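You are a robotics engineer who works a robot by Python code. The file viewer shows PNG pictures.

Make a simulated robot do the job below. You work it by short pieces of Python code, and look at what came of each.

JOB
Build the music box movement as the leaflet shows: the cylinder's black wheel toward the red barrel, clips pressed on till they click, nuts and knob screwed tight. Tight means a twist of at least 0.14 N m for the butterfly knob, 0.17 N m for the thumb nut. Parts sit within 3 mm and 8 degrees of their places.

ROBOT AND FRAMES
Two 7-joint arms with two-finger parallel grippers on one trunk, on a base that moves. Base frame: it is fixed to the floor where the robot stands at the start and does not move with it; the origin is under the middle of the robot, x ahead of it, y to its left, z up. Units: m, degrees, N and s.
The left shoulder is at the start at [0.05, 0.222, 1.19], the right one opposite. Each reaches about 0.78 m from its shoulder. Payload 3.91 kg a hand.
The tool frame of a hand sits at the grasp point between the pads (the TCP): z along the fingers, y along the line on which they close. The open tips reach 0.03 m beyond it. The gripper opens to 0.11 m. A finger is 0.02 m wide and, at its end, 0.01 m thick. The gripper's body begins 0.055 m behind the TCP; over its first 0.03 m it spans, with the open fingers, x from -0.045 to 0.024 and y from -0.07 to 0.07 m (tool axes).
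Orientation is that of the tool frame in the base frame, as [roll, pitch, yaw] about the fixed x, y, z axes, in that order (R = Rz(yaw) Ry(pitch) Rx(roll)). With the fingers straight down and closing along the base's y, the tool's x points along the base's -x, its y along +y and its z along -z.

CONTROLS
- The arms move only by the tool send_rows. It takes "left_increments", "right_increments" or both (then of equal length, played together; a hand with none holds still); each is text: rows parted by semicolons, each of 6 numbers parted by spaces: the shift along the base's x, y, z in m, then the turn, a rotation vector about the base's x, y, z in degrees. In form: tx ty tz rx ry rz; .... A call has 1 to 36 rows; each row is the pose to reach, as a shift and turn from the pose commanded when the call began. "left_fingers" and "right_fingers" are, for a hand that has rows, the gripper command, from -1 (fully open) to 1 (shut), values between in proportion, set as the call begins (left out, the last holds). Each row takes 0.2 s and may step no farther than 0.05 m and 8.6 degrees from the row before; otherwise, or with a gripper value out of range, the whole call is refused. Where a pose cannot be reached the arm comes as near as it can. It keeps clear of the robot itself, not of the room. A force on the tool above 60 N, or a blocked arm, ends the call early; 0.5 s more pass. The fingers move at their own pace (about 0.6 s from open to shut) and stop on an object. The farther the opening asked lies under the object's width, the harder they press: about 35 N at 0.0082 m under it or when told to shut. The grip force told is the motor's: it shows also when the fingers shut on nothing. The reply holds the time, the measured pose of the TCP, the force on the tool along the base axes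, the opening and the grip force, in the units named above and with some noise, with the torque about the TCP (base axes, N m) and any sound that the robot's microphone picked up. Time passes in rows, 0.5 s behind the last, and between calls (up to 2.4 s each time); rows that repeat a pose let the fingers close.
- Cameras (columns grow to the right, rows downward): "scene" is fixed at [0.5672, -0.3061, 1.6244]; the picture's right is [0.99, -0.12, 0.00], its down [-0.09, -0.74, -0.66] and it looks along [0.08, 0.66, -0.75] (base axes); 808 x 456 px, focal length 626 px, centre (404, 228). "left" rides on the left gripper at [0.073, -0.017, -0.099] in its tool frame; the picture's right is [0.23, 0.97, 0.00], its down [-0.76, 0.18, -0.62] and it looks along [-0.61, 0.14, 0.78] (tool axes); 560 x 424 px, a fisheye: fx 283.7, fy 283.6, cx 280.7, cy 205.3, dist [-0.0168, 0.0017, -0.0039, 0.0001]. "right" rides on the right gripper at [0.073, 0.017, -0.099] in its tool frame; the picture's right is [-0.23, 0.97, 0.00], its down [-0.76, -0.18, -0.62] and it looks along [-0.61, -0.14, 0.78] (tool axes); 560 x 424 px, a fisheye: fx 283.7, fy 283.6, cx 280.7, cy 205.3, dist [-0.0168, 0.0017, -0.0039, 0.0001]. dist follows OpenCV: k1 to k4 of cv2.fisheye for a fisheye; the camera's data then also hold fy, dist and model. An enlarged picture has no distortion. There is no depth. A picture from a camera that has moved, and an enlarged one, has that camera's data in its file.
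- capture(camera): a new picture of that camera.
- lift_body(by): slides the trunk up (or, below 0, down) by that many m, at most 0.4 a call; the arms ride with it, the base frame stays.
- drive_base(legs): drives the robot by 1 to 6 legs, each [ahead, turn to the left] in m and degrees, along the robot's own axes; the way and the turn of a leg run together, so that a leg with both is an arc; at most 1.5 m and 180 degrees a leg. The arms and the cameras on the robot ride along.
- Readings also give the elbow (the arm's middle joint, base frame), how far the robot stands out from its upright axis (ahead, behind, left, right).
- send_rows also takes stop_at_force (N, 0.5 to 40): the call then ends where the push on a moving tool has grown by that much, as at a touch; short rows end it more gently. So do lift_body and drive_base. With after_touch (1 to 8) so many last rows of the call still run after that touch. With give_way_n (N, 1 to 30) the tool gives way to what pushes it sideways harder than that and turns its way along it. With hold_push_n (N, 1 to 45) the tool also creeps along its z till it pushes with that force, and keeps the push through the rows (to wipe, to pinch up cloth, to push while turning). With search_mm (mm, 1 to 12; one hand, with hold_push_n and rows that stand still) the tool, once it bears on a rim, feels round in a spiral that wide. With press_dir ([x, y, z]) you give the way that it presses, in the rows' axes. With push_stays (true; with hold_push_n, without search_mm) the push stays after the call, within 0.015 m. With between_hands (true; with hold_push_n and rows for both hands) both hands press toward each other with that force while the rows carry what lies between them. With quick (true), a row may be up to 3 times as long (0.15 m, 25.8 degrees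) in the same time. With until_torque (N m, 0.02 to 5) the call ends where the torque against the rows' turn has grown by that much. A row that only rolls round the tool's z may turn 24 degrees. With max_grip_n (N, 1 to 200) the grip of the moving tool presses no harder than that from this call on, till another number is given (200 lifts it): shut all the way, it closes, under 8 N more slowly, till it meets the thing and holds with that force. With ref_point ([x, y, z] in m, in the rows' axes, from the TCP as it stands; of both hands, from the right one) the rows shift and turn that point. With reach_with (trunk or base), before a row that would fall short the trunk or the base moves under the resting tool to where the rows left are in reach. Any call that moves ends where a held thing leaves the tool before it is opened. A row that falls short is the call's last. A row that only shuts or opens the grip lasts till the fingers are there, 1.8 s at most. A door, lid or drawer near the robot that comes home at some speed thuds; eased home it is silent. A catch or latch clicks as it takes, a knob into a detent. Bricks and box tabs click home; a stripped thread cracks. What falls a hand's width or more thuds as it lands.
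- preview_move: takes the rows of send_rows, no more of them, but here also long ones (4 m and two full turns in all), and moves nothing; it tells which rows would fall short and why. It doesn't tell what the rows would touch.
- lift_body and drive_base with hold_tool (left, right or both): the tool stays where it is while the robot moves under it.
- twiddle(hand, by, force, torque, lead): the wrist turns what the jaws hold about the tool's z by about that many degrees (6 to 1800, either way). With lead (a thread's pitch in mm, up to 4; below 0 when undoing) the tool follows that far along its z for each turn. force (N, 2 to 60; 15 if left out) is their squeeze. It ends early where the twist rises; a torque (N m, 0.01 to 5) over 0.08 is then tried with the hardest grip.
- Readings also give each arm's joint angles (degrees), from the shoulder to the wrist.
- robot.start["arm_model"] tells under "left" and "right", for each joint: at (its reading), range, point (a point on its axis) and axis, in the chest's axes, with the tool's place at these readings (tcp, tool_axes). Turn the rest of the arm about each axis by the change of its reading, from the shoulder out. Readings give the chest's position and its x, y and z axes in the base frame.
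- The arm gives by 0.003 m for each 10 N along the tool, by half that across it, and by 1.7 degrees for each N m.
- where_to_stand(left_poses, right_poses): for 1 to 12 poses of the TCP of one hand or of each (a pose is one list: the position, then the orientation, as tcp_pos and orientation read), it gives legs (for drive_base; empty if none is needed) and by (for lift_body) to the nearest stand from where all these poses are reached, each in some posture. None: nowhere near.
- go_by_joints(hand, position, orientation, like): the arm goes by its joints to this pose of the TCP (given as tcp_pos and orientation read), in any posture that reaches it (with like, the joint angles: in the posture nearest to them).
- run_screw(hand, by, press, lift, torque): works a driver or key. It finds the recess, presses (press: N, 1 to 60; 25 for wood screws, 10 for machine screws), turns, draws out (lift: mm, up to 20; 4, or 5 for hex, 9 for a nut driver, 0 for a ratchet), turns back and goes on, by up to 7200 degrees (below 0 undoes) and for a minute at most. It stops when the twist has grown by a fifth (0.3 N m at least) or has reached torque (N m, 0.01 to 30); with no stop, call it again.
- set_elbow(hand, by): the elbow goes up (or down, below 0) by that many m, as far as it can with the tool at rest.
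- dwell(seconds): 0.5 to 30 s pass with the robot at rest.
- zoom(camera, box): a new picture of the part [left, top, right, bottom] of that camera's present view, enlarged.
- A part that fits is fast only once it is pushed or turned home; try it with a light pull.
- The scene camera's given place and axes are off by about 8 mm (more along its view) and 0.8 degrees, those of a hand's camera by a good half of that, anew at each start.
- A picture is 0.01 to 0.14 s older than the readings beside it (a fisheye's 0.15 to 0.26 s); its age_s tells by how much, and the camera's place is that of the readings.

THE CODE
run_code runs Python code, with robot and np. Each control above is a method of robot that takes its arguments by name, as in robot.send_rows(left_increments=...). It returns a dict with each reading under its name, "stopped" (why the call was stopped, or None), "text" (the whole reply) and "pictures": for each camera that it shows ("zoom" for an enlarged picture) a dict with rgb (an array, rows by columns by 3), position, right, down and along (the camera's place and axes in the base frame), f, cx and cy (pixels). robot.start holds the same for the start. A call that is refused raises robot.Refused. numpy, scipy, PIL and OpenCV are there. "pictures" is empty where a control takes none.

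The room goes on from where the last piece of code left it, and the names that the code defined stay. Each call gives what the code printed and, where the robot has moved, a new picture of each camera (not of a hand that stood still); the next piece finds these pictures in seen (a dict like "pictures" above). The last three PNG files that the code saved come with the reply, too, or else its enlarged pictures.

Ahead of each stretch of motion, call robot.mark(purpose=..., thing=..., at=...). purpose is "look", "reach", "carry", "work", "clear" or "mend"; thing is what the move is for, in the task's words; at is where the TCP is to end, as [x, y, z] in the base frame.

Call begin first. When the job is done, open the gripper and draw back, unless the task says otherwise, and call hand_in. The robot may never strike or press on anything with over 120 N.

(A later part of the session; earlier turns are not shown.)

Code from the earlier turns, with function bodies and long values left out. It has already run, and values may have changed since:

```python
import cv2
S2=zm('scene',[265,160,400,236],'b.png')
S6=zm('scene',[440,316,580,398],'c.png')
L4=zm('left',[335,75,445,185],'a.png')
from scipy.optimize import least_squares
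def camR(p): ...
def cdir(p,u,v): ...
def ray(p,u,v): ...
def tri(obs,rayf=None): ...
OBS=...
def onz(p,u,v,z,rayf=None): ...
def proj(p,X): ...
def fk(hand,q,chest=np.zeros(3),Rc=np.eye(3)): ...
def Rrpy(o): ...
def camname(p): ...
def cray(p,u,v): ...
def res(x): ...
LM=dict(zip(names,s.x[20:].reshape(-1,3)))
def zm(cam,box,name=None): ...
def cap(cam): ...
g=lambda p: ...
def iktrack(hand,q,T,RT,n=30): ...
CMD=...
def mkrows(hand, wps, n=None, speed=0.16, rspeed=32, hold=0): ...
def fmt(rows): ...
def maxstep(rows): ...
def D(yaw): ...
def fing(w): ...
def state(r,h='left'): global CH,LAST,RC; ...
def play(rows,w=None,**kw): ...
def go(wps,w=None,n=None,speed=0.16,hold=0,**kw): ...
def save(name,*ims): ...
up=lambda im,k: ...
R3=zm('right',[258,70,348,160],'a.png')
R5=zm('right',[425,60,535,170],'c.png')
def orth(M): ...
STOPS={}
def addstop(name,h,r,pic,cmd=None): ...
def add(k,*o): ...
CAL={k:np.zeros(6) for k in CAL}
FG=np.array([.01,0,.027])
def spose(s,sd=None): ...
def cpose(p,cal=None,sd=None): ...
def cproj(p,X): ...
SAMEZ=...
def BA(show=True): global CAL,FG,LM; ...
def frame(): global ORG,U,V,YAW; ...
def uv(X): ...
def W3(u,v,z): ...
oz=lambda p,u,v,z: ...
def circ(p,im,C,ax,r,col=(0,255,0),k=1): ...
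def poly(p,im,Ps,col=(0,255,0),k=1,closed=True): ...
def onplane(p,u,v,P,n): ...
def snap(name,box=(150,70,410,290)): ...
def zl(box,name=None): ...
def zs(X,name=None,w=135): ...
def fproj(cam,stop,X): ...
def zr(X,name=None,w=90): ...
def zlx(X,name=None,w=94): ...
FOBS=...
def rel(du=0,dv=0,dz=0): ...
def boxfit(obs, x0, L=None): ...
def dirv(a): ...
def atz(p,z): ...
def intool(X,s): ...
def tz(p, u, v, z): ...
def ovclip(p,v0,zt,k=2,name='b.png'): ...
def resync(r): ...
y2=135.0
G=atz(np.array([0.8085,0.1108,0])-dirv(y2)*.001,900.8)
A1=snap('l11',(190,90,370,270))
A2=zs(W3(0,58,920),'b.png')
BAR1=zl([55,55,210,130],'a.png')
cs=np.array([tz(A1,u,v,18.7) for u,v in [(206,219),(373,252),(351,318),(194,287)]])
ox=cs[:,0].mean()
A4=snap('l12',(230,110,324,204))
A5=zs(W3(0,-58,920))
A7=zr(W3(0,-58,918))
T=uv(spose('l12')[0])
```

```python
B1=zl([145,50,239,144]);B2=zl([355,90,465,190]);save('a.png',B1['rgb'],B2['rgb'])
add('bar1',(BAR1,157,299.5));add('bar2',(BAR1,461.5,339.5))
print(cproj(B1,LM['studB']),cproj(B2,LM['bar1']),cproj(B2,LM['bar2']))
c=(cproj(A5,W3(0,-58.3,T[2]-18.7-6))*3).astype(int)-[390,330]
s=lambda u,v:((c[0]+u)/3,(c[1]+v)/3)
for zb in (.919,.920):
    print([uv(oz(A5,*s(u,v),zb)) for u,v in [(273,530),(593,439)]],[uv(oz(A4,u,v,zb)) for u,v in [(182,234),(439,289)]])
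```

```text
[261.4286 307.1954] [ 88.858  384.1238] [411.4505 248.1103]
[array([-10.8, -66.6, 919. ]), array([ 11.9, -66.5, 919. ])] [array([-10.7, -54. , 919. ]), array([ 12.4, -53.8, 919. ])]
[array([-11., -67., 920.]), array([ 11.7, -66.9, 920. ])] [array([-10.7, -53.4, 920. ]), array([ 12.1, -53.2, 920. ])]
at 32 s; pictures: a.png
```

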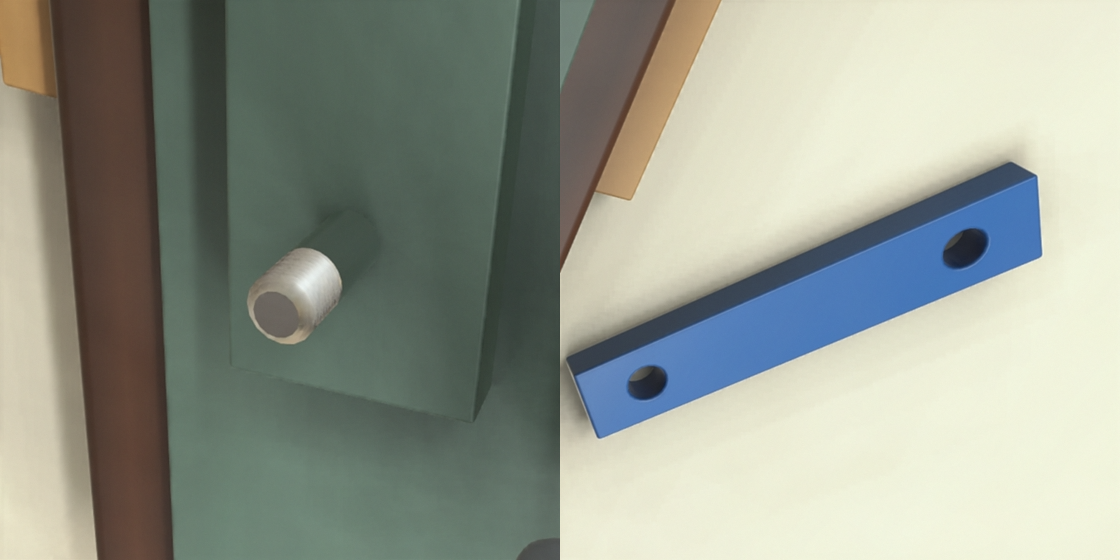

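```python
def resect(stop,obs,st=.002,sr=.1):
    def f(d):
        STOPS[stop]['d']=d
        return np.concatenate([cproj(p,LM[k] if isinstance(k,str) else k)-[u,v] for p,u,v,k in obs]+[d[:3]/st,d[3:]/np.radians(sr)])
    s=least_squares(f,np.zeros(6),x_scale=.001);STOPS[stop]['d']=s.x
    print('resect',(1000*s.x).round(1),'res',s.fun[:-6].round(1),'tcp',uv(spose(stop)[0]))
resect('l12',[(B1,277,315,'studB'),(B2,87,382.5,'bar1'),(B2,405.5,248,'bar2')])
print(B1['age_s'],A5['age_s'],cproj(BAR1,LM['bar1']),cproj(BAR1,LM['bar2']))
def ovfing(p,im,T,R,w,k):
    for sy in (1,-1): poly(p,im,[T+R@[a*FG[0],sy*(w/2+FG[1]),z] for a,z in [(1,0),(1,FG[2]),(-1,FG[2]),(-1,0)]],col=(255,0,0),k=k,closed=False)
A5=zs(W3(0,-58,920));im=cv2.convertScaleAbs(up(A5['rgb'],3),alpha=1.8);ovfing(A5,im,STOPS['l12']['T'],STOPS['l12']['R'],.0277,3)
save('b.png',im[c[1]:c[1]+660,c[0]:c[0]+800])
B3=zl([145,50,239,144],'a.png')
```

```text
resect [-1.   0.8  2.2 -0.7 -0.9 -1.7] res [-0.  -0.4  0.3  0.6 -0.2  0.3] tcp [  0.1 -58.9 953. ]
0.205 0.03 [139.9699 294.3039] [456.4749 337.4161]
at 32 s; pictures: b.png, a.png
```

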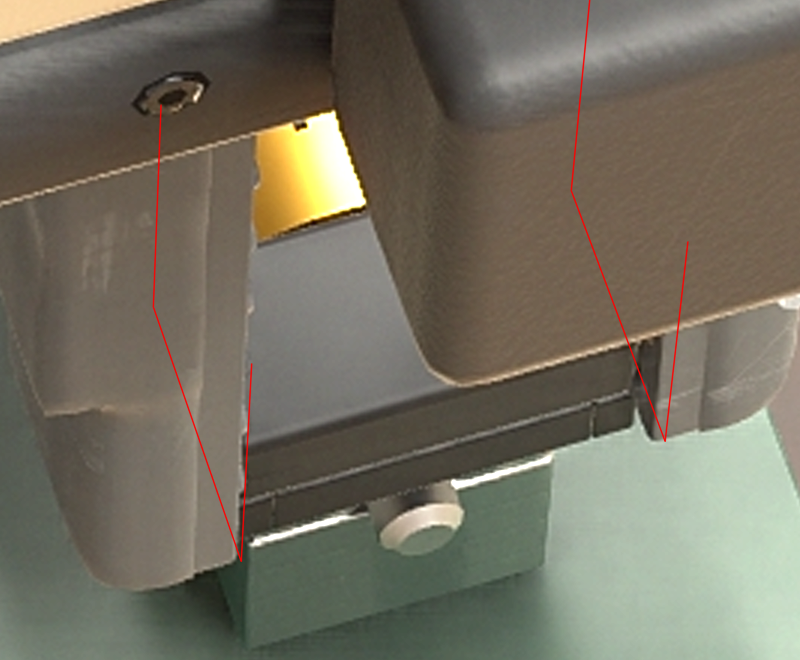

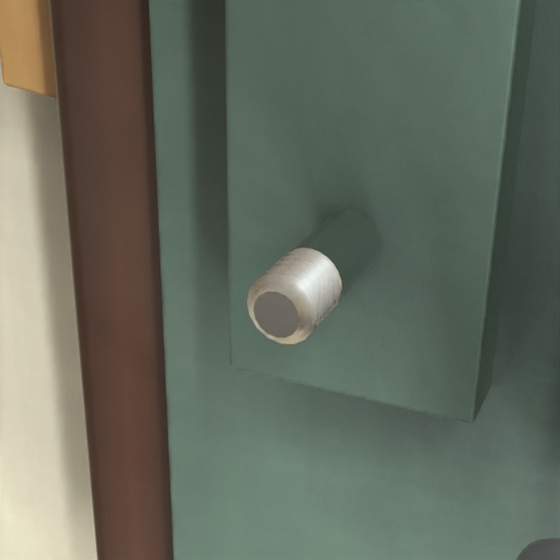

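```python
OBS['bar1'].pop();OBS['bar2'].pop()
r=go([(rel(-0.3,1.7,0),YAW)],n=1,hold=2)
A4=snap('l13',(145,50,239,144));B2=zl([355,90,465,190]);A5=zs(W3(0,-58,920));save('c.png',A4['rgb'],B2['rgb'])
T=uv(spose('l13')[0]);print(T);ovclip(A5,-58.3,T[2]-18.7,3)
print(cproj(A4,LM['studB']),cproj(B2,LM['bar1']),cproj(B2,LM['bar2']))
```

```text
t 33.1 cmd [0.6416 0.0371 0.9525] tcp [0.6417, 0.0372, 0.9509] fk [0.6422 0.0362 0.9507] [-179.8, 0.0, 99.7]
left_contact_force: [-0.4, 0.9, -0.8] | left_mean force: [-0.01, 0.42, -0.12] | left_torque: [-0.01, -0.01, -0.02] | left_width: 0.0277 | left_grasp_force: 35.1 | left_joint angles: [103.8, 40.6, -117.0, 106.9, 95.3, -69.9, -3.3] | left_elbow: [0.5616, 0.2985, 1.2372] | left joints allow a turn about the tool's z of: [160.0, -180.0] | stands out: [0.485, 0.293, 0.473, 0.34] | chest position: [0.1895, -0.024, 1.1897]
l13 [0.6418 0.0369 0.9511] [-179.8998    0.036    99.666 ] [[-0.1, 0.3, -0.2], [0.4, -0.7, -0.4], [-0.7, 1.0, 1.1]] [[0.02, 0.1, 0.03], [-0.06, -0.03, -0.05], [0.1, -0.04, 0.07]]
[ -0.1 -58.8 951.1]
[272.71   322.8985] [ 90.39   388.7815] [411.2781 253.7062]
at 33 s; pictures: scene, c.png, b.png
```

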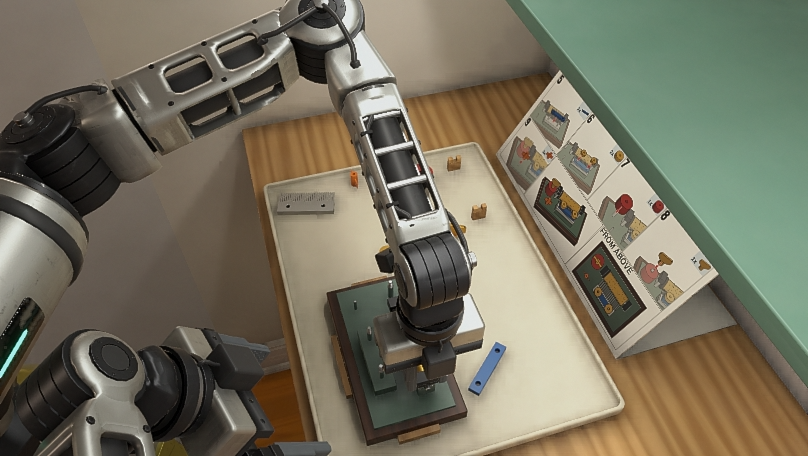

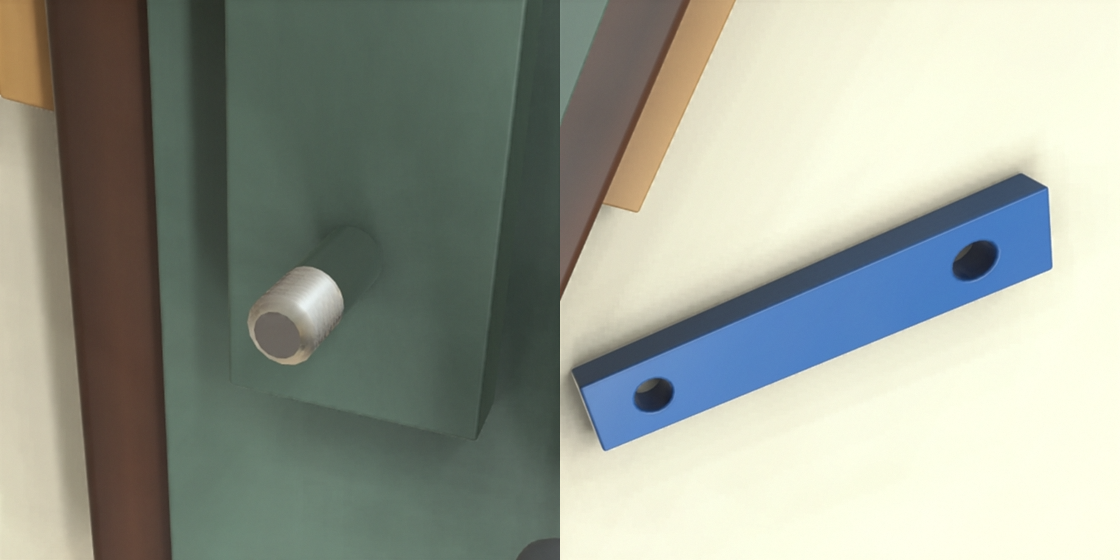

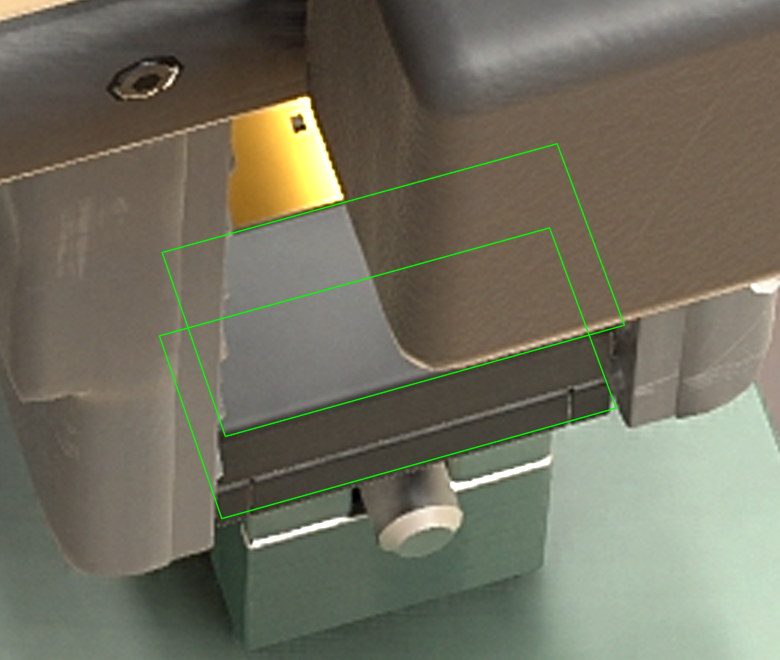

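```python
add('studB',(A4,278,335));add('bar1',(B2,93.5,394.5));add('bar2',(B2,415.5,260.5))
robot.mark(purpose='work',thing='second clip',at=rel(0,0,-6).tolist())
r=play(np.zeros((6,6)),hold_push_n=22,search_mm=2)
if 'snap' in r['text'] or 'click' in r['text']:
    r=play(np.array([[0,0,.0018,0,0,0]]*3))
A4=snap('l14',(230,100,324,194));A5=zs(W3(0,-58,920));A7=zr(W3(0,-58,918));save('c.png',A4['rgb'],A7['rgb'])
T=uv(spose('l14')[0]);print(T);ovclip(A5,-58.3,927.6,3)
```

```text
STOPPED stopped in row 6 (left hand): it sank and bears again, or is held from two sides; the commanded pose is now the measured one
t 35.5 cmd [0.6412 0.0378 0.9451] tcp [0.6411, 0.0382, 0.9446] fk [0.6412 0.0374 0.9457] [179.9, 0.2, 99.7]
left_contact_force: [-1.3, 1.4, 4.2] | left_mean force: [0.3, 2.02, 8.73] | left_torque: [0.02, 0.04, -0.04] | left_width: 0.0277 | left_grasp_force: 35.4 | left_joint angles: [102.8, 40.7, -116.9, 106.6, 94.4, -69.5, -3.3] | left_elbow: [0.5621, 0.2942, 1.2317] | left joints allow a turn about the tool's z of: [160.0, -180.0] | the left tool went since the first touch: [0.0002, 0.0003, -0.0005] | stands out: [0.486, 0.293, 0.473, 0.34] | chest position: [0.1872, -0.0235, 1.1902] | heard: snap | stopped in row 6 (left hand): it sank and bears again, or is held from two sides; the commanded pose is now the measured one
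t 36.1 cmd [0.6412 0.0378 0.9469] tcp [0.6412, 0.0382, 0.9446] fk [0.6415 0.0378 0.9456] [-180.0, 0.2, 99.7]
left_contact_force: [-2.7, 0.4, -2.3] | left_mean force: [-2.37, 0.1, -2.03] | left_torque: [0.0, 0.07, 0.02] | left_width: 0.0277 | left_grasp_force: 35.1 | left_joint angles: [102.8, 40.7, -116.9, 106.6, 94.4, -69.6, -3.3] | left_elbow: [0.5621, 0.2942, 1.2317] | left joints allow a turn about the tool's z of: [160.0, -180.0] | stands out: [0.486, 0.293, 0.473, 0.34] | chest position: [0.1877, -0.0235, 1.1904]
l14 [0.6416 0.038  0.9453] [179.987    0.1295  99.6767] [[-0.4, 0.2, -0.7], [-0.1, -0.3, 0.3], [0.6, 0.3, 0.0]] [[-0.07, 0.0, 0.02], [0.04, 0.02, -0.02], [-0.02, -0.05, 0.02]]
[ -0.1 -57.6 945.3]
at 36 s; pictures: scene, left, c.png, b.png
```

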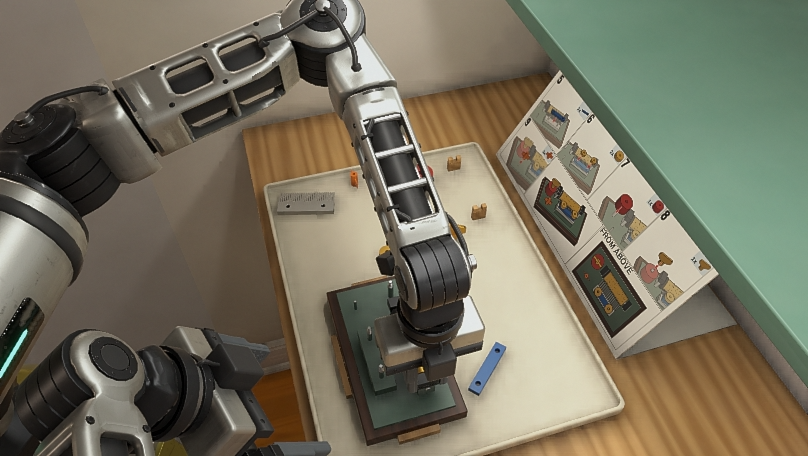

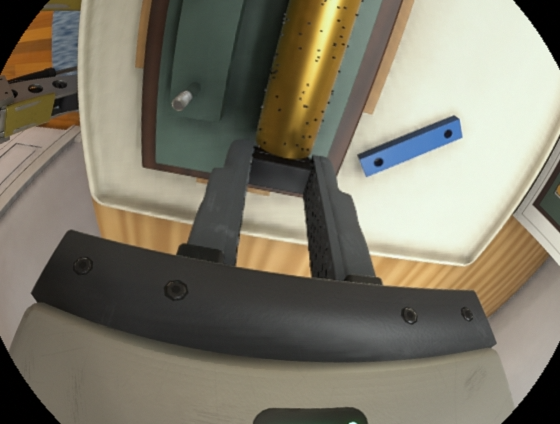

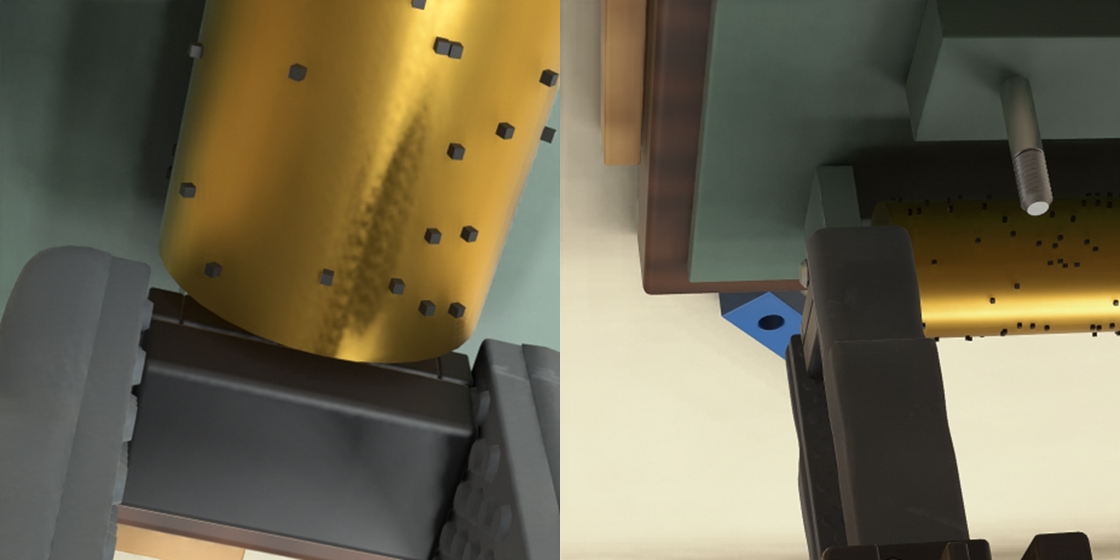

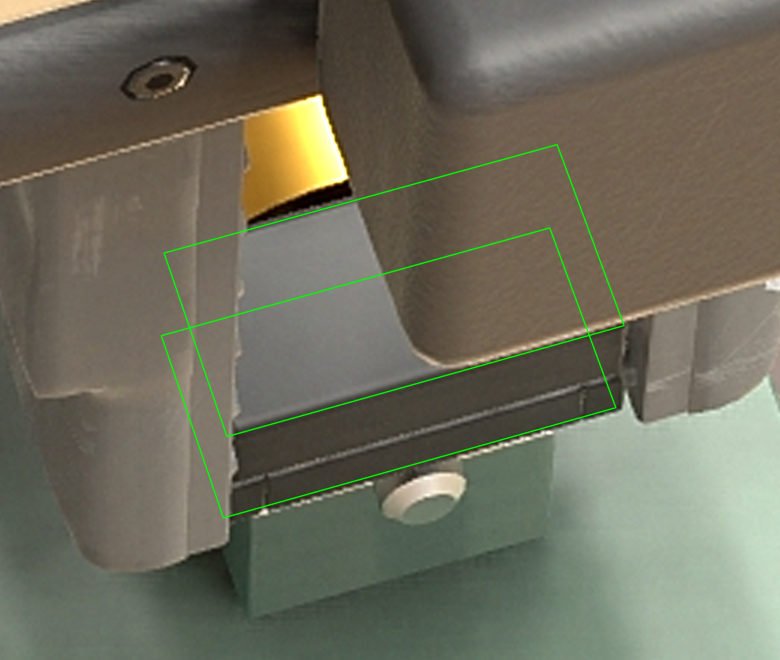

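```python
B1=zlx(LM['studB']);B2=zl([355,95,470,195]);save('a.png',B1['rgb'],B2['rgb']);print(cproj(B1,LM['studB']),cproj(B2,LM['bar1']),cproj(B2,LM['bar2']))
C=zm('scene',[255,175,345,226],'b.png');R6=zr(LM['comb1'],'c.png',w=70)
zc=LM['comb1'][2]
print('comb',[oz(S2,u,v,zc) for u,v in [(73,309),(410,303),(413,243),(80,249),(91,199),(416,193)]])
print('comb',[oz(L4,u,v,zc) for u,v in [(255,114),(120,353),(170,370),(307,139),(354,160),(214,383)]])
print('rim L4',[[uv(oz(L4,u,v,z)) for u,v in [(200,60),(200,72),(200,84)]] for z in (.870,.878)])
print('rim S2',[[uv(oz(S2,u,v,z)) for u,v in [(15,300),(26,300),(38,300)]] for z in (.870,.878)])
print('rim R5',[[uv(oz(R5,u,v,z)) for u,v in [(300,91),(300,108),(300,126)]] for z in (.870,.878)])
```

```text
[318.727  321.2787] [ 91.7582 384.5177] [405.5254 254.4401]
comb [array([0.455 , 0.3771, 0.8785]), array([0.544 , 0.3681, 0.8785]), array([0.546 , 0.3899, 0.8785]), array([0.4568, 0.3988, 0.8785]), array([0.4597, 0.4172, 0.8785]), array([0.5478, 0.4085, 0.8785])]
comb [array([0.4541, 0.3773, 0.8785]), array([0.5435, 0.3692, 0.8785]), array([0.5454, 0.3911, 0.8785]), array([0.457 , 0.3984, 0.8785]), array([0.4593, 0.4177, 0.8785]), array([0.5464, 0.4104, 0.8785])]
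rim L4 [[array([-142. ,  287.7,  870. ]), array([-138.5,  288.8,  870. ]), array([-134.9,  290. ,  870. ])], [array([-143.3,  284.8,  878. ]), array([-139.8,  285.9,  878. ]), array([-136.3,  287.1,  878. ])]]
rim S2 [[array([-142.3,  323.5,  870. ]), array([-139.5,  322.6,  870. ]), array([-136.4,  321.7,  870. ])], [array([-142.2,  315.9,  878. ]), array([-139.4,  315. ,  878. ]), array([-136.3,  314.1,  878. ])]]
rim R5 [[array([-144. ,  205.2,  870. ]), array([-137.2,  214.8,  870. ]), array([-129.6,  225.6,  870. ])], [array([-148.8,  194.2,  878. ]), array([-142.3,  203.4,  878. ]), array([-134.9,  213.9,  878. ])]]
at 36 s; pictures: a.png, b.png, c.png
```

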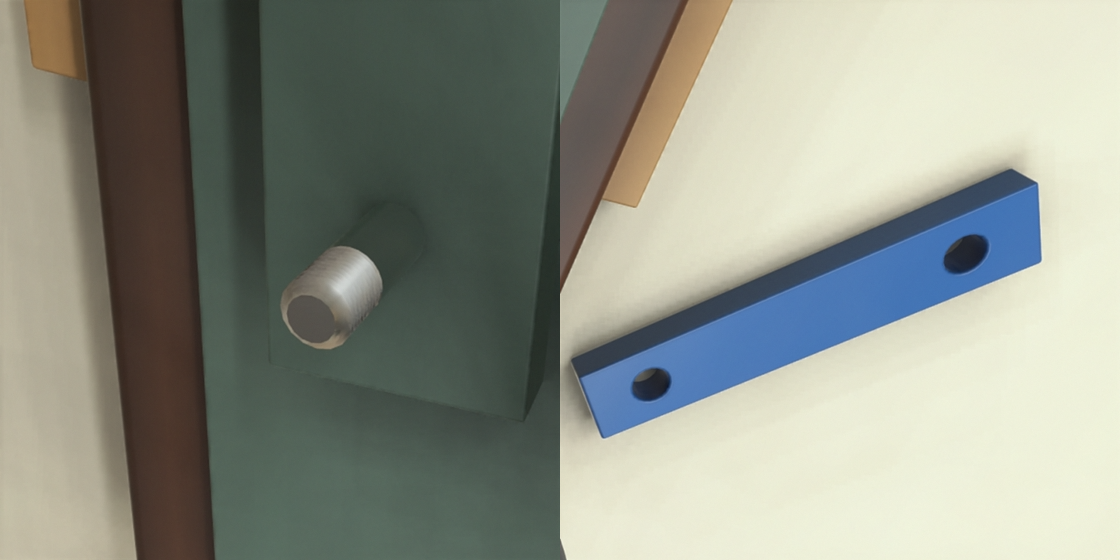

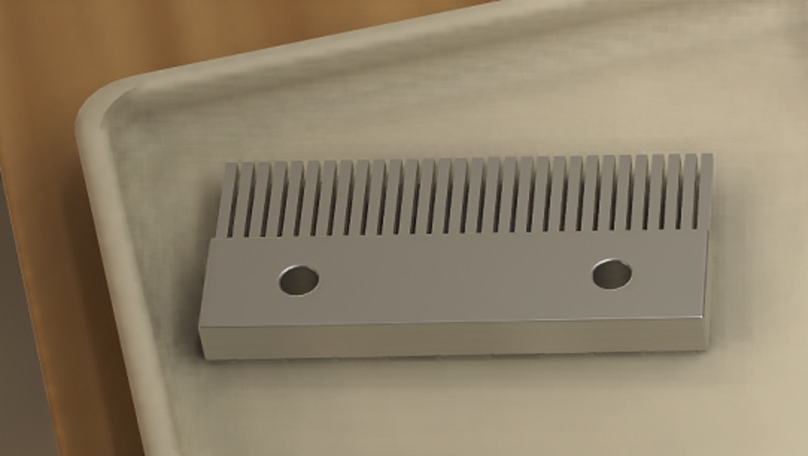

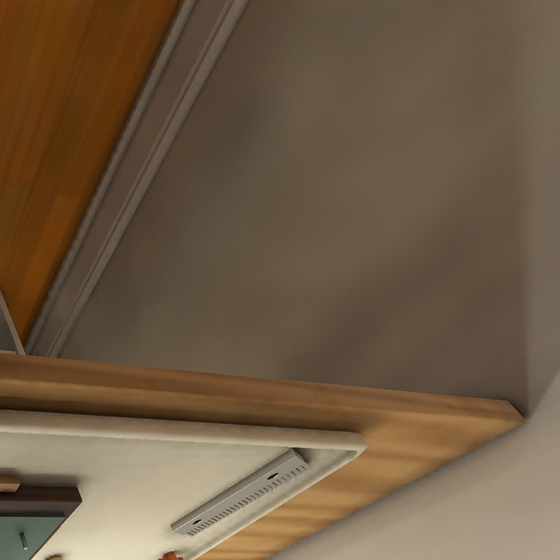

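```python
add('studB',(B1,311,319));add('bar1',(B2,91.5,384));add('bar2',(B2,406,254))
import inspect
MOV={'l1':1,'l2':1,'l4':1,'l6':1,'l8':.7,'r1':1,'l11':1}
def BA(show=True):
    global CAL,LM,FG
    names=[k for k in OBS if len(OBS[k])>1]
    st=sorted({o[0]['stop'] for k in names for o in OBS[k] if 'stop' in o[0]});ns=len(st)
    X0=np.array([tri(OBS[k],cray)[0] for k in names])
    def res(x,lab=None):
        cal={'scene':x[:6],'left':x[6:12],'right':x[12:18]};fg=x[18:21];sd=dict(zip(st,x[21:21+6*ns].reshape(-1,6)));X=x[21+6*ns:].reshape(-1,3);r=[];cc={}
        def e(p,u,v,P,s,k):
            key=p.get('stop','scene')
            if key not in cc: cc[key]=cpose(p,cal,sd)
            o,R=cc[key];c=R.T@(P-o);ee=[(p['cx']+p['f']*c[0]/c[2]-u)/s,(p['cy']+p['f']*c[1]/c[2]-v)/s]
            if lab is not None and np.hypot(*ee)>2.2: lab.append((k,key,(np.array(ee)*s).round(1)))
            return ee
        for k,P in zip(names,X):
            for p,u,v in OBS[k]: r+=e(p,u,v,P,0.8,k)
        for p,u,v,s,sx,sy in FOBS:
            T,R=spose(s,sd) if 'stop' in p else (STOPS[s]['T'],STOPS[s]['R'])
            r+=e(p,u,v,T+R@[sx*fg[0],sy*(STOPS[s]['w']/2+fg[1]),fg[2]],2,('f',sx,sy))
        r+=list(x[:3]/.007)+list(x[3:6]/np.radians(.7))+list(x[6:9]/.003)+list(x[9:12]/np.radians(.4))+list(x[12:15]/.003)+list(x[15:18]/np.radians(.4))+list((fg-[.01,0,.028])/[.001,.001,.003])
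        for s in st:
            m=MOV.get(s,0);r+=list((sd[s][:3]-[0,0,.0012*m])/(.0003+m*np.array([.0005,.0005,.001])))+list(sd[s][3:]/np.radians(.06+.06*m))
        Dd=dict(zip(names,X))
        for a,b in SAMEZ: r.append((Dd[a][2]-Dd[b][2])/.0001)
        return np.array(r)
    s=least_squares(res,np.r_[CAL['scene'],CAL['left'],CAL['right'],FG,np.concatenate([STOPS[k]['d'] for k in st]),X0.ravel()],x_scale=.001,loss='soft_l1',f_scale=2)
    x=s.x;CAL={'scene':x[:6],'left':x[6:12],'right':x[12:18]};FG=x[18:21]
    for k,d in zip(st,x[21:21+6*ns].reshape(-1,6)): STOPS[k]['d']=d
    LM=dict(zip(names,x[21+6*ns:].reshape(-1,3)));lab=[];res(x,lab);frame()
    print('cost',s.cost,len(s.fun)-len(x),lab);print({k:(1000*v).round(1) for k,v in CAL.items()},FG,YAW)
    if show:
        for k in st: print(k,(1000*STOPS[k]['d']).round(1))
        for k in names: print(k,LM[k],uv(LM[k]))
BA()
def tx(p,u,v,x):
    T,R=spose(p['stop']);return intool(onplane(p,u,v,T+R[:,0]*x/1000,R[:,0]),p['stop'])
print([tx(A1,u,v,9.7) for u,v in [(163,172),(140,167),(120,163),(103,168),(92,186),(73,243),(35,245)]])
print([tx(A1,u,v,9.7) for u,v in [(414,228),(436,231),(455,235),(468,254),(495,328),(530,343)]])
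```

```text
cost 36.58760941829013 165 []
{'scene': array([  0.7,   4.7,  -1. , -15.5,   7.9,   2.2]), 'left': array([-0.3,  0.4,  5.3,  2.8,  7.2, -6.3]), 'right': array([ 2.5, -2.3,  1.3,  3.5, -2.3, -7.6])} [0.0097 0.001  0.027 ] 99.59616178806296
l0 [-0.  -0.1  0.1 -0.1  0.2 -1. ]
l1 [ 0.  -0.3  1.2 -1.2  1.1  2.5]
l13 [-0.7  0.5 -0.1  0.1  0.3  0.2]
l14 [ 0.6 -0.2  0.1  0.1 -0.2  0.1]
l2 [-0.5 -0.3  1.9  0.   0.2  0.2]
l4 [ 0.3  0.1  0.8  0.1 -1.2 -0. ]
l6 [ 0.2 -0.2  0.   0.2 -0.3  0.3]
l8 [-0.3 -0.3 -0.5 -0.2 -0.1  0.5]
r0 [-0.1 -0.   0.  -0.1  0.1  0.1]
r1 [ 0.4  0.5  1.2  0.1  0.1 -0.2]
studA [0.5796 0.1123 0.9337] [-49.   26.2 933.7]
studB [0.5891 0.057  0.9337] [-49.  -29.9 933.7]
pin [0.565  0.1695 0.9114] [-53.9  85.  911.4]
arbor [0.615  0.1848 0.927 ] [ -2.   91.8 927. ]
bA1 [0.6156 0.1509 0.9213] [ -7.2  58.2 921.3]
bA2 [0.6299 0.1531 0.9213] [  7.3  58.  921.3]
bB1 [0.6347 0.0361 0.9213] [ -7.4 -58.1 921.3]
bB2 [0.6492 0.0386 0.9213] [  7.2 -58.1 921.3]
nut1 [0.6195 0.2713 0.8838] [ 16.8 176.3 883.8]
nut2 [0.6681 0.2759 0.8838] [ 65.5 172.7 883.8]
barrel [0.6914 0.4211 0.8948] [112.7 312.  894.8]
fan [0.582  0.4312 0.8952] [  6.5 340.2 895.2]
comb1 [0.4725 0.3857 0.8803] [-109.1  313.6  880.3]
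comb2 [0.528  0.3804 0.8803] [-55.2 299.1 880.3]
bar1 [0.7125 0.0462 0.8782] [ 71.  -61.2 878.2]
bar2 [0.7478 0.0898 0.8782] [113.1 -24.1 878.2]
axle1 [0.7742 0.3273 0.8931] [178.6 205.7 893.1]
pl1 [0.54   0.1988 0.8931] [-73.7 118.  893.1]
pl2 [0.6422 0.2159 0.8931] [ 29.9 117.8 893.1]
pl3 [0.6763 0.0141 0.8931] [ 29.9 -86.8 893.1]
[array([  9.7 , -21.91,  27.21]), array([  9.7 , -25.7 ,  27.18]), array([  9.7 , -28.95,  27.04]), array([  9.7 , -31.19,  24.  ]), array([  9.7 , -31.71,  17.32]), array([  9.7 , -31.14,   0.22]), array([  9.7 , -35.68,  -2.16])]
[array([ 9.7 , 21.68, 26.95]), array([ 9.7 , 25.82, 27.64]), array([ 9.7 , 29.35, 27.72]), array([ 9.7 , 30.6 , 21.76]), array([ 9.7 , 30.69,  0.49]), array([ 9.7 , 35.73, -1.64])]
at 36 s; pictures: none, as the robot has not moved
```

```python
cc=(LM['comb1']+LM['comb2'])/2;dd=LM['comb2']-LM['comb1'];ya=np.degrees(np.arctan2(dd[1],dd[0]));y3=ya+90;print(y3)
robot.mark(purpose='clear',thing='second clip',at=rel(0,0,25).tolist())
r=play(np.zeros((1,6)),w=0.045);resync(r)
G=atz(cc+dirv(y3)*.014+dirv(ya)*.0012,911)
robot.mark(purpose='reach',thing='comb',at=atz(G,901).tolist())
r=go([(rel(0,3,24),YAW)],n=2)
r=go([(W3(-20,40,985),YAW-3),(atz(G+[0.01,-0.02,0],962),y3),(atz(G,930),y3),(G,y3)],w=0.095,hold=2,speed=.2)
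A1=snap('l15',(105,95,225,215));A2=zl([330,140,440,250]);save('a.png',A1['rgb'],A2['rgb']);A3=zs(atz(G,885),'b.png');print(spose('l15')[0],G)
```

```text
84.51674757988077
t 36.7 cmd [0.6412 0.0378 0.9469] tcp [0.6429, 0.0374, 0.9468] fk [0.6438 0.0379 0.9476] [-180.0, 0.2, 99.7]
left_contact_force: [-0.1, 0.1, 0.1] | left_mean force: [-1.22, 0.2, -0.82] | left_torque: [-0.05, -0.01, -0.03] | left_width: 0.0446 | left_grasp_force: 0.0 | left_joint angles: [102.9, 40.7, -116.7, 106.4, 94.6, -69.7, -3.5] | left_elbow: [0.5621, 0.2942, 1.2317] | left joints allow a turn about the tool's z of: [160.0, -180.0] | stands out: [0.487, 0.293, 0.473, 0.34] | chest position: [0.1888, -0.0228, 1.1907]
t 37.5 cmd [0.6428 0.0406 0.9712] tcp [0.6415, 0.0401, 0.9693] fk [0.6415 0.0422 0.9702] [-180.0, 0.2, 99.7]
left_contact_force: [-0.9, 0.4, -0.7] | left_torque: [-0.01, -0.01, 0.0] | left_width: 0.0446 | left_grasp_force: 0.1 | left_joint angles: [105.3, 42.3, -115.2, 107.9, 96.6, -72.5, -4.0] | left_elbow: [0.5582, 0.3057, 1.2428] | left joints allow a turn about the tool's z of: [160.0, -180.0] | stands out: [0.484, 0.293, 0.479, 0.34] | chest position: [0.1887, -0.0228, 1.1907]
t 40.6 cmd [0.5028 0.3969 0.911 ] tcp [0.5037, 0.3981, 0.9105] fk [0.5033 0.3987 0.9112] [180.0, 0.2, 84.5]
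left_contact_force: [0.7, -0.5, -0.7] | left_mean force: [-0.07, -0.12, -0.42] | left_torque: [0.0, -0.01, -0.05] | left_width: 0.0954 | left_grasp_force: 0.0 | left_joint angles: [112.8, 124.0, -121.1, 122.3, 73.3, -86.9, -79.1] | left_elbow: [0.2201, 0.4601, 1.1225] | left joints allow a turn about the tool's z of: [90.0, -260.0] | stands out: [0.406, 0.293, 0.584, 0.34] | chest position: [0.1887, -0.0228, 1.1911]
l15 [0.503  0.3984 0.9106] [-179.9797    0.1815   84.5057] [[0.7, -0.3, -0.1], [0.2, 0.3, 0.6], [-1.1, -0.4, -1.1]] [[-0.02, -0.02, -0.01], [-0.03, 0.03, -0.01], [0.08, -0.04, 0.02]]
[0.503  0.3984 0.9106] [0.5028 0.3969 0.911 ]
at 41 s; pictures: scene, left, a.png, b.png
```

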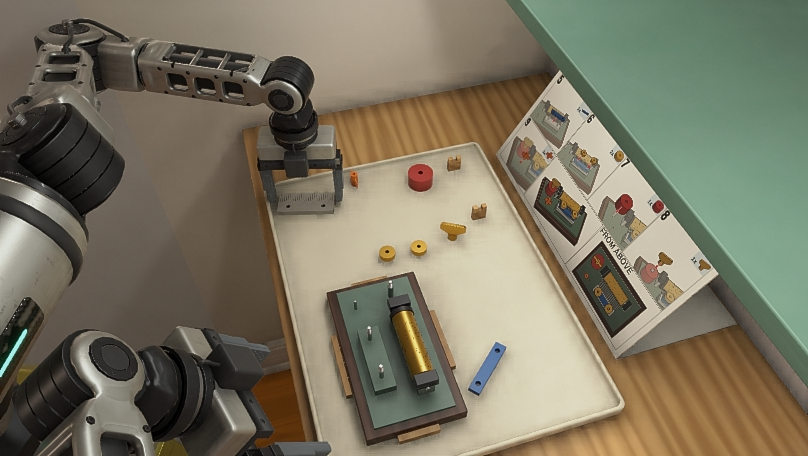

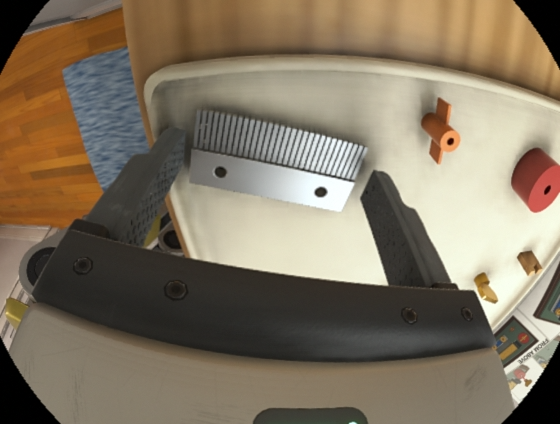

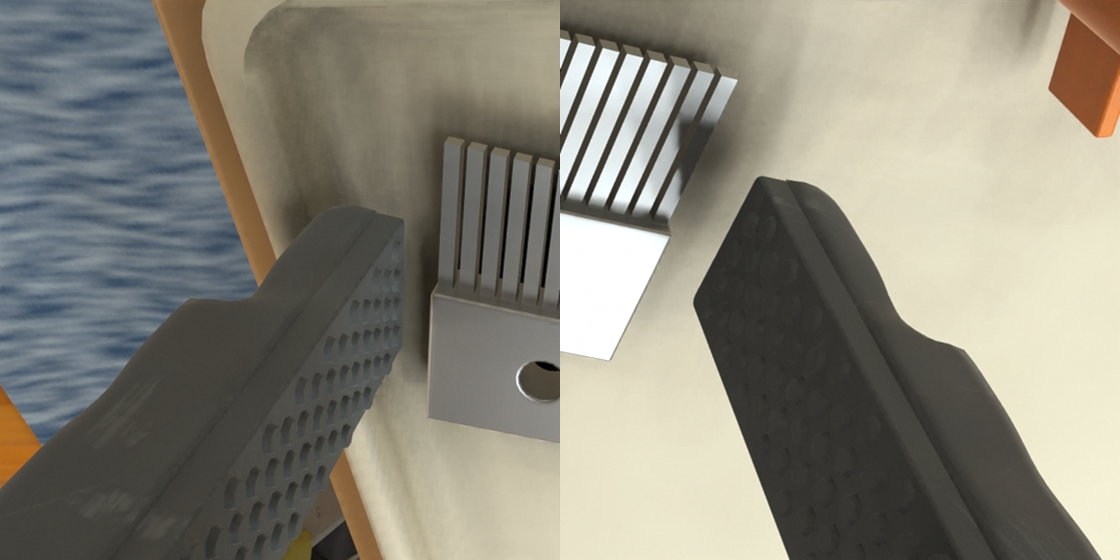

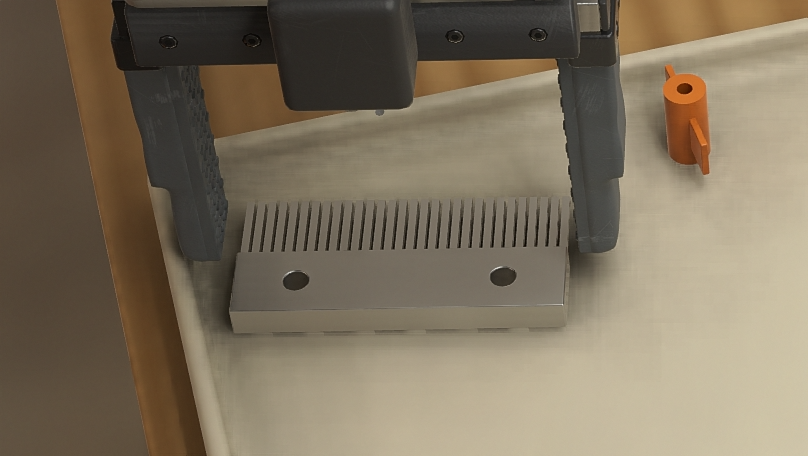

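```python
B1=zl([180,95,380,225]);B2=zl([412,88,502,178]);B3=zl([460,140,560,315]);FAN1=B2;save('a.png',B1['rgb'],B2['rgb'],B3['rgb'])
zt=intool(LM['comb1'],'l15')[2];print(zt,intool(LM['comb1'],'l15'),intool(LM['comb2'],'l15'))
print([tz(A1,u,v,zt) for u,v in [(431,293),(429,416)]],[tz(A2,u,v,zt) for u,v in [(110,236),(50,360)]])
print('rim',[intool(W3(-136.2,v,876),'l15') for v in (315,325,335)])
print(cproj(B1,LM['comb1']),cproj(B1,LM['comb2']),cproj(B2,LM['fan']),cproj(B3,LM['barrel']))
```

```text
30.3 [-15.44 -29.22  30.3 ] [-15.43  26.62  30.29]
[array([ -2.1 , -45.64,  30.3 ]), array([-23.26, -45.19,  30.3 ])] [array([-2.57, 42.96, 30.3 ]), array([-23.64,  43.08,  30.3 ])]
rim [array([-21.16, -55.73,  34.67]), array([-11.51, -58.33,  34.64]), array([ -1.85, -60.93,  34.61])]
[124.0495 333.2497] [381.1026 384.2412] [180.1507 369.093 ] [363.0738 161.4068]
at 41 s; pictures: a.png
```

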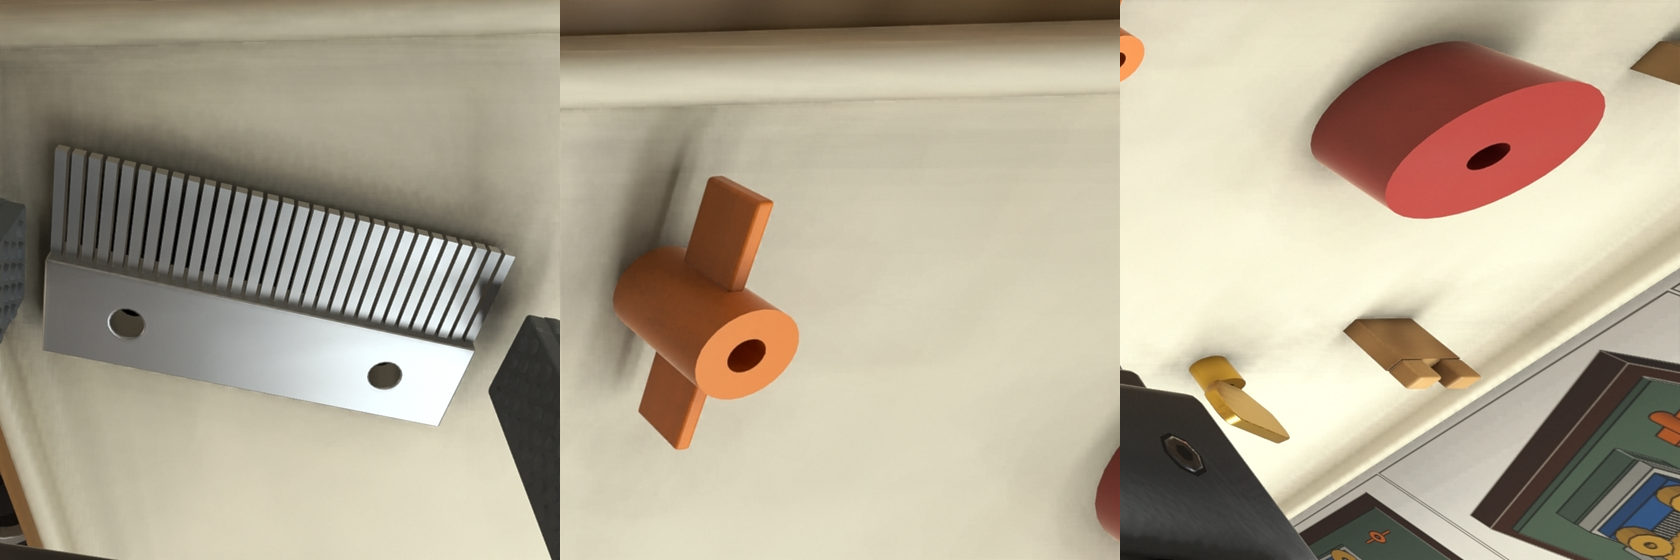

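```python
add('comb1',(B1,126.5,323.5));add('comb2',(B1,384.7,375.5));add('fan',(B2,186.5,355.5));add('barrel',(B3,368,156.5))
BA()
r=go([(CMD['left'][0]+dirv(ya)*.0007+[0,0,-.0093],y3)],n=3,hold=1)
if abs(r['left_contact_force'][2])<2.5:
    r=play(np.zeros((1,6)),w=0)
A1=snap('l16',(170,90,390,230));save('a.png',A1['rgb']);A3=zs(atz(G,885),'b.png')
```

```text
cost 41.29458872360337 173 []
{'scene': array([ -0.4,   5.3,  -1. , -14.9,   9.2,   2.2]), 'left': array([-0.3,  0.3,  5.3,  3. ,  7. , -5.6]), 'right': array([ 2.6, -2.8,  1.1,  3. , -2.5, -7.5])} [0.0097 0.001  0.0271] 99.55517557885697
l0 [-0.1  0.   0.3  0.3  0.3 -0.8]
l1 [ 0.1  0.1  1.2 -0.9  1.1  2.9]
l13 [-0.7  0.6 -0.2  0.1  0.4  0.2]
l14 [ 0.5 -0.1  0.   0.  -0.1  0.2]
l15 [-0.2 -0.5  0.1 -0.1  0.2 -0.3]
l2 [-0.2  0.1  1.4  0.   0.1  0. ]
l4 [ 0.2  0.3  0.7  0.1 -1.3 -0. ]
l6 [ 0.3  0.  -0.1  0.3 -0.3  0.3]
l8 [-0.3 -0.1 -0.7 -0.2 -0.2  0.5]
r0 [-0.1 -0.   0.  -0.1  0.1  0.1]
r1 [ 0.4  0.6  1.2 -0.3 -0.1 -0.2]
studA [0.5796 0.1124 0.9334] [-49.1  26.2 933.4]
studB [0.589  0.057  0.9334] [-49.  -30.  933.4]
pin [0.565  0.1697 0.9109] [-53.9  85.1 910.9]
arbor [0.6151 0.185  0.9266] [ -2.   91.8 926.6]
bA1 [0.6156 0.151  0.9209] [ -7.2  58.3 920.9]
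bA2 [0.6299 0.1532 0.921 ] [  7.3  58.1 921. ]
bB1 [0.6347 0.0362 0.921 ] [ -7.4 -58.2 921. ]
bB2 [0.6491 0.0386 0.921 ] [  7.2 -58.2 921. ]
nut1 [0.6196 0.2716 0.8833] [ 16.8 176.5 883.3]
nut2 [0.6683 0.2762 0.8833] [ 65.6 172.9 883.3]
barrel [0.6918 0.4216 0.8943] [112.9 312.4 894.3]
fan [0.5823 0.4321 0.8943] [  6.7 341.  894.3]
comb1 [0.4726 0.3868 0.8791] [-109.   314.5  879.1]
comb2 [0.5284 0.3814 0.8792] [-54.9 299.9 879.2]
bar1 [0.7125 0.0462 0.8779] [ 71.  -61.2 877.9]
bar2 [0.7479 0.0898 0.8779] [113.2 -24.1 877.9]
axle1 [0.7745 0.3276 0.8927] [178.8 206.  892.7]
pl1 [0.54   0.199  0.8927] [-73.7 118.1 892.7]
pl2 [0.6423 0.2161 0.8927] [ 30.  118.  892.7]
pl3 [0.6763 0.0142 0.8927] [ 30.  -86.8 892.7]
t 41.5 cmd [0.5035 0.3968 0.9017] tcp [0.5042, 0.3977, 0.9082] fk [0.5055 0.3979 0.9095] [-178.7, 0.0, 84.3]
left_contact_force: [0.6, 3.2, 17.9] | left_torque: [0.04, 1.05, -0.12] | left_width: 0.0954 | left_grasp_force: 0.1 | left_joint angles: [112.6, 122.5, -121.9, 121.4, 73.6, -87.0, -78.6] | left_elbow: [0.2282, 0.4663, 1.1259] | left joints allow a turn about the tool's z of: [90.0, -260.0] | stands out: [0.406, 0.293, 0.583, 0.341] | chest position: [0.1892, -0.0238, 1.1916]
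l16 [0.5046 0.3977 0.9089] [-178.7297   -0.0083   84.3153] [[-0.4, -0.0, -0.7], [0.9, 0.2, 0.6], [-1.4, -0.3, -0.5]] [[-0.01, 0.03, -0.02], [-0.03, -0.02, 0.01], [0.07, 0.01, -0.01]]
at 42 s; pictures: scene, a.png, b.png
```

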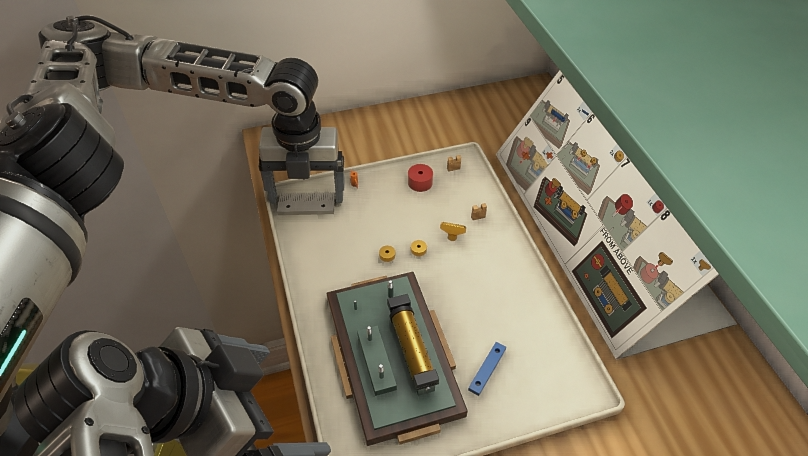

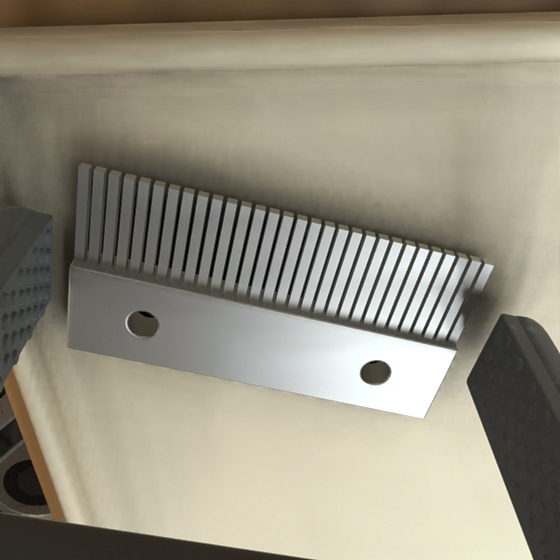

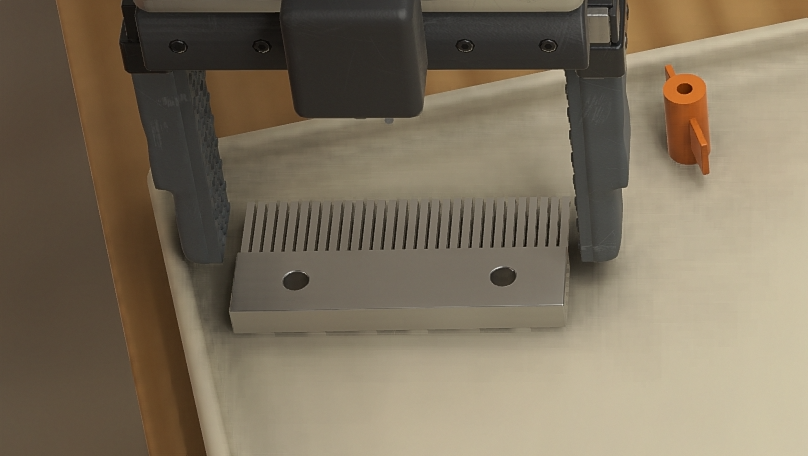

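```python
print([tz(A1,u,v,29.5) for u,v in [(71,266),(68,346)]], intool(oz(A3,222,262,.8832),'l15'),intool(oz(A3,237,252,.8791),'l15'),intool(oz(A3,230,311,.8791),'l15'),intool(oz(A3,178,255,.885),'l15'))
robot.mark(purpose='mend',thing='comb',at=atz(G,901).tolist())
def trel(dx=0,dy=0,dz=0):
    R=CMD['left'][1];return CMD['left'][0]+R[:,0]*dx/1000+R[:,1]*dy/1000+np.array([0,0,dz/1000])
p0=CMD['left'][0]
rows=np.array([np.r_[trel(*d)-p0,0,0,0] for d in [(0,0,8),(3,1.3,9)]])
r=play(rows)
r=play(np.array([[0,0,-z,0,0,0] for z in (.003,.006,.009,.009)]),stop_at_force=4)
A1=snap('l17',(170,90,390,230));save('a.png',A1['rgb']);A3=zs(atz(G,885),'b.png')
```

```text
[array([ -2.14, -45.25,  29.5 ]), array([-23.25, -45.19,  29.5 ])] [-10.55 -48.75  27.5 ] [ -3.09 -46.04  31.57] [-24.77 -45.78  31.64] [ -9.33 -60.45  25.7 ]
t 42.2 cmd [0.5051 0.3997 0.9107] tcp [0.505, 0.4002, 0.9093] fk [0.506  0.3985 0.9092] [-179.7, 0.1, 84.5]
left_contact_force: [0.0, 0.3, 0.2] | left_torque: [0.02, -0.01, -0.01] | left_width: 0.0952 | left_grasp_force: 0.0 | left_joint angles: [112.3, 123.1, -121.1, 121.5, 73.7, -86.4, -79.1] | left_elbow: [0.2254, 0.4613, 1.1241] | left joints allow a turn about the tool's z of: [90.0, -260.0] | stands out: [0.406, 0.293, 0.586, 0.34] | chest position: [0.1889, -0.0246, 1.19]
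STOPPED stopped in row 3 (left hand): the force on the tool changed by as much as was asked; the commanded pose now lies on the row's line, as far along as the tool got
t 43.3 cmd [0.5055 0.3996 0.9059] tcp [0.5052, 0.3998, 0.9054] fk [0.5057 0.3994 0.9065] [180.0, 0.2, 84.5]
left_contact_force: [-0.7, -0.3, -0.1] | left_torque: [0.02, 0.03, 0.03] | left_width: 0.0952 | left_grasp_force: 0.0 | left_joint angles: [112.2, 123.3, -121.6, 121.3, 73.3, -85.6, -79.2] | left_elbow: [0.2257, 0.4626, 1.1252] | left joints allow a turn about the tool's z of: [90.0, -260.0] | stands out: [0.406, 0.293, 0.586, 0.34] | chest position: [0.1889, -0.0246, 1.1905] | stopped in row 3 (left hand): the force on the tool changed by as much as was asked; the commanded pose now lies on the row's line, as far along as the tool got
l17 [0.5053 0.3996 0.9065] [-179.9444    0.1769   84.5802] [[-0.1, 0.2, -1.1], [0.5, -0.2, -0.0], [-0.9, 0.2, 1.1]] [[-0.03, -0.05, -0.08], [-0.0, -0.01, 0.02], [0.03, 0.07, 0.03]]
at 43 s; pictures: scene, a.png, b.png
```

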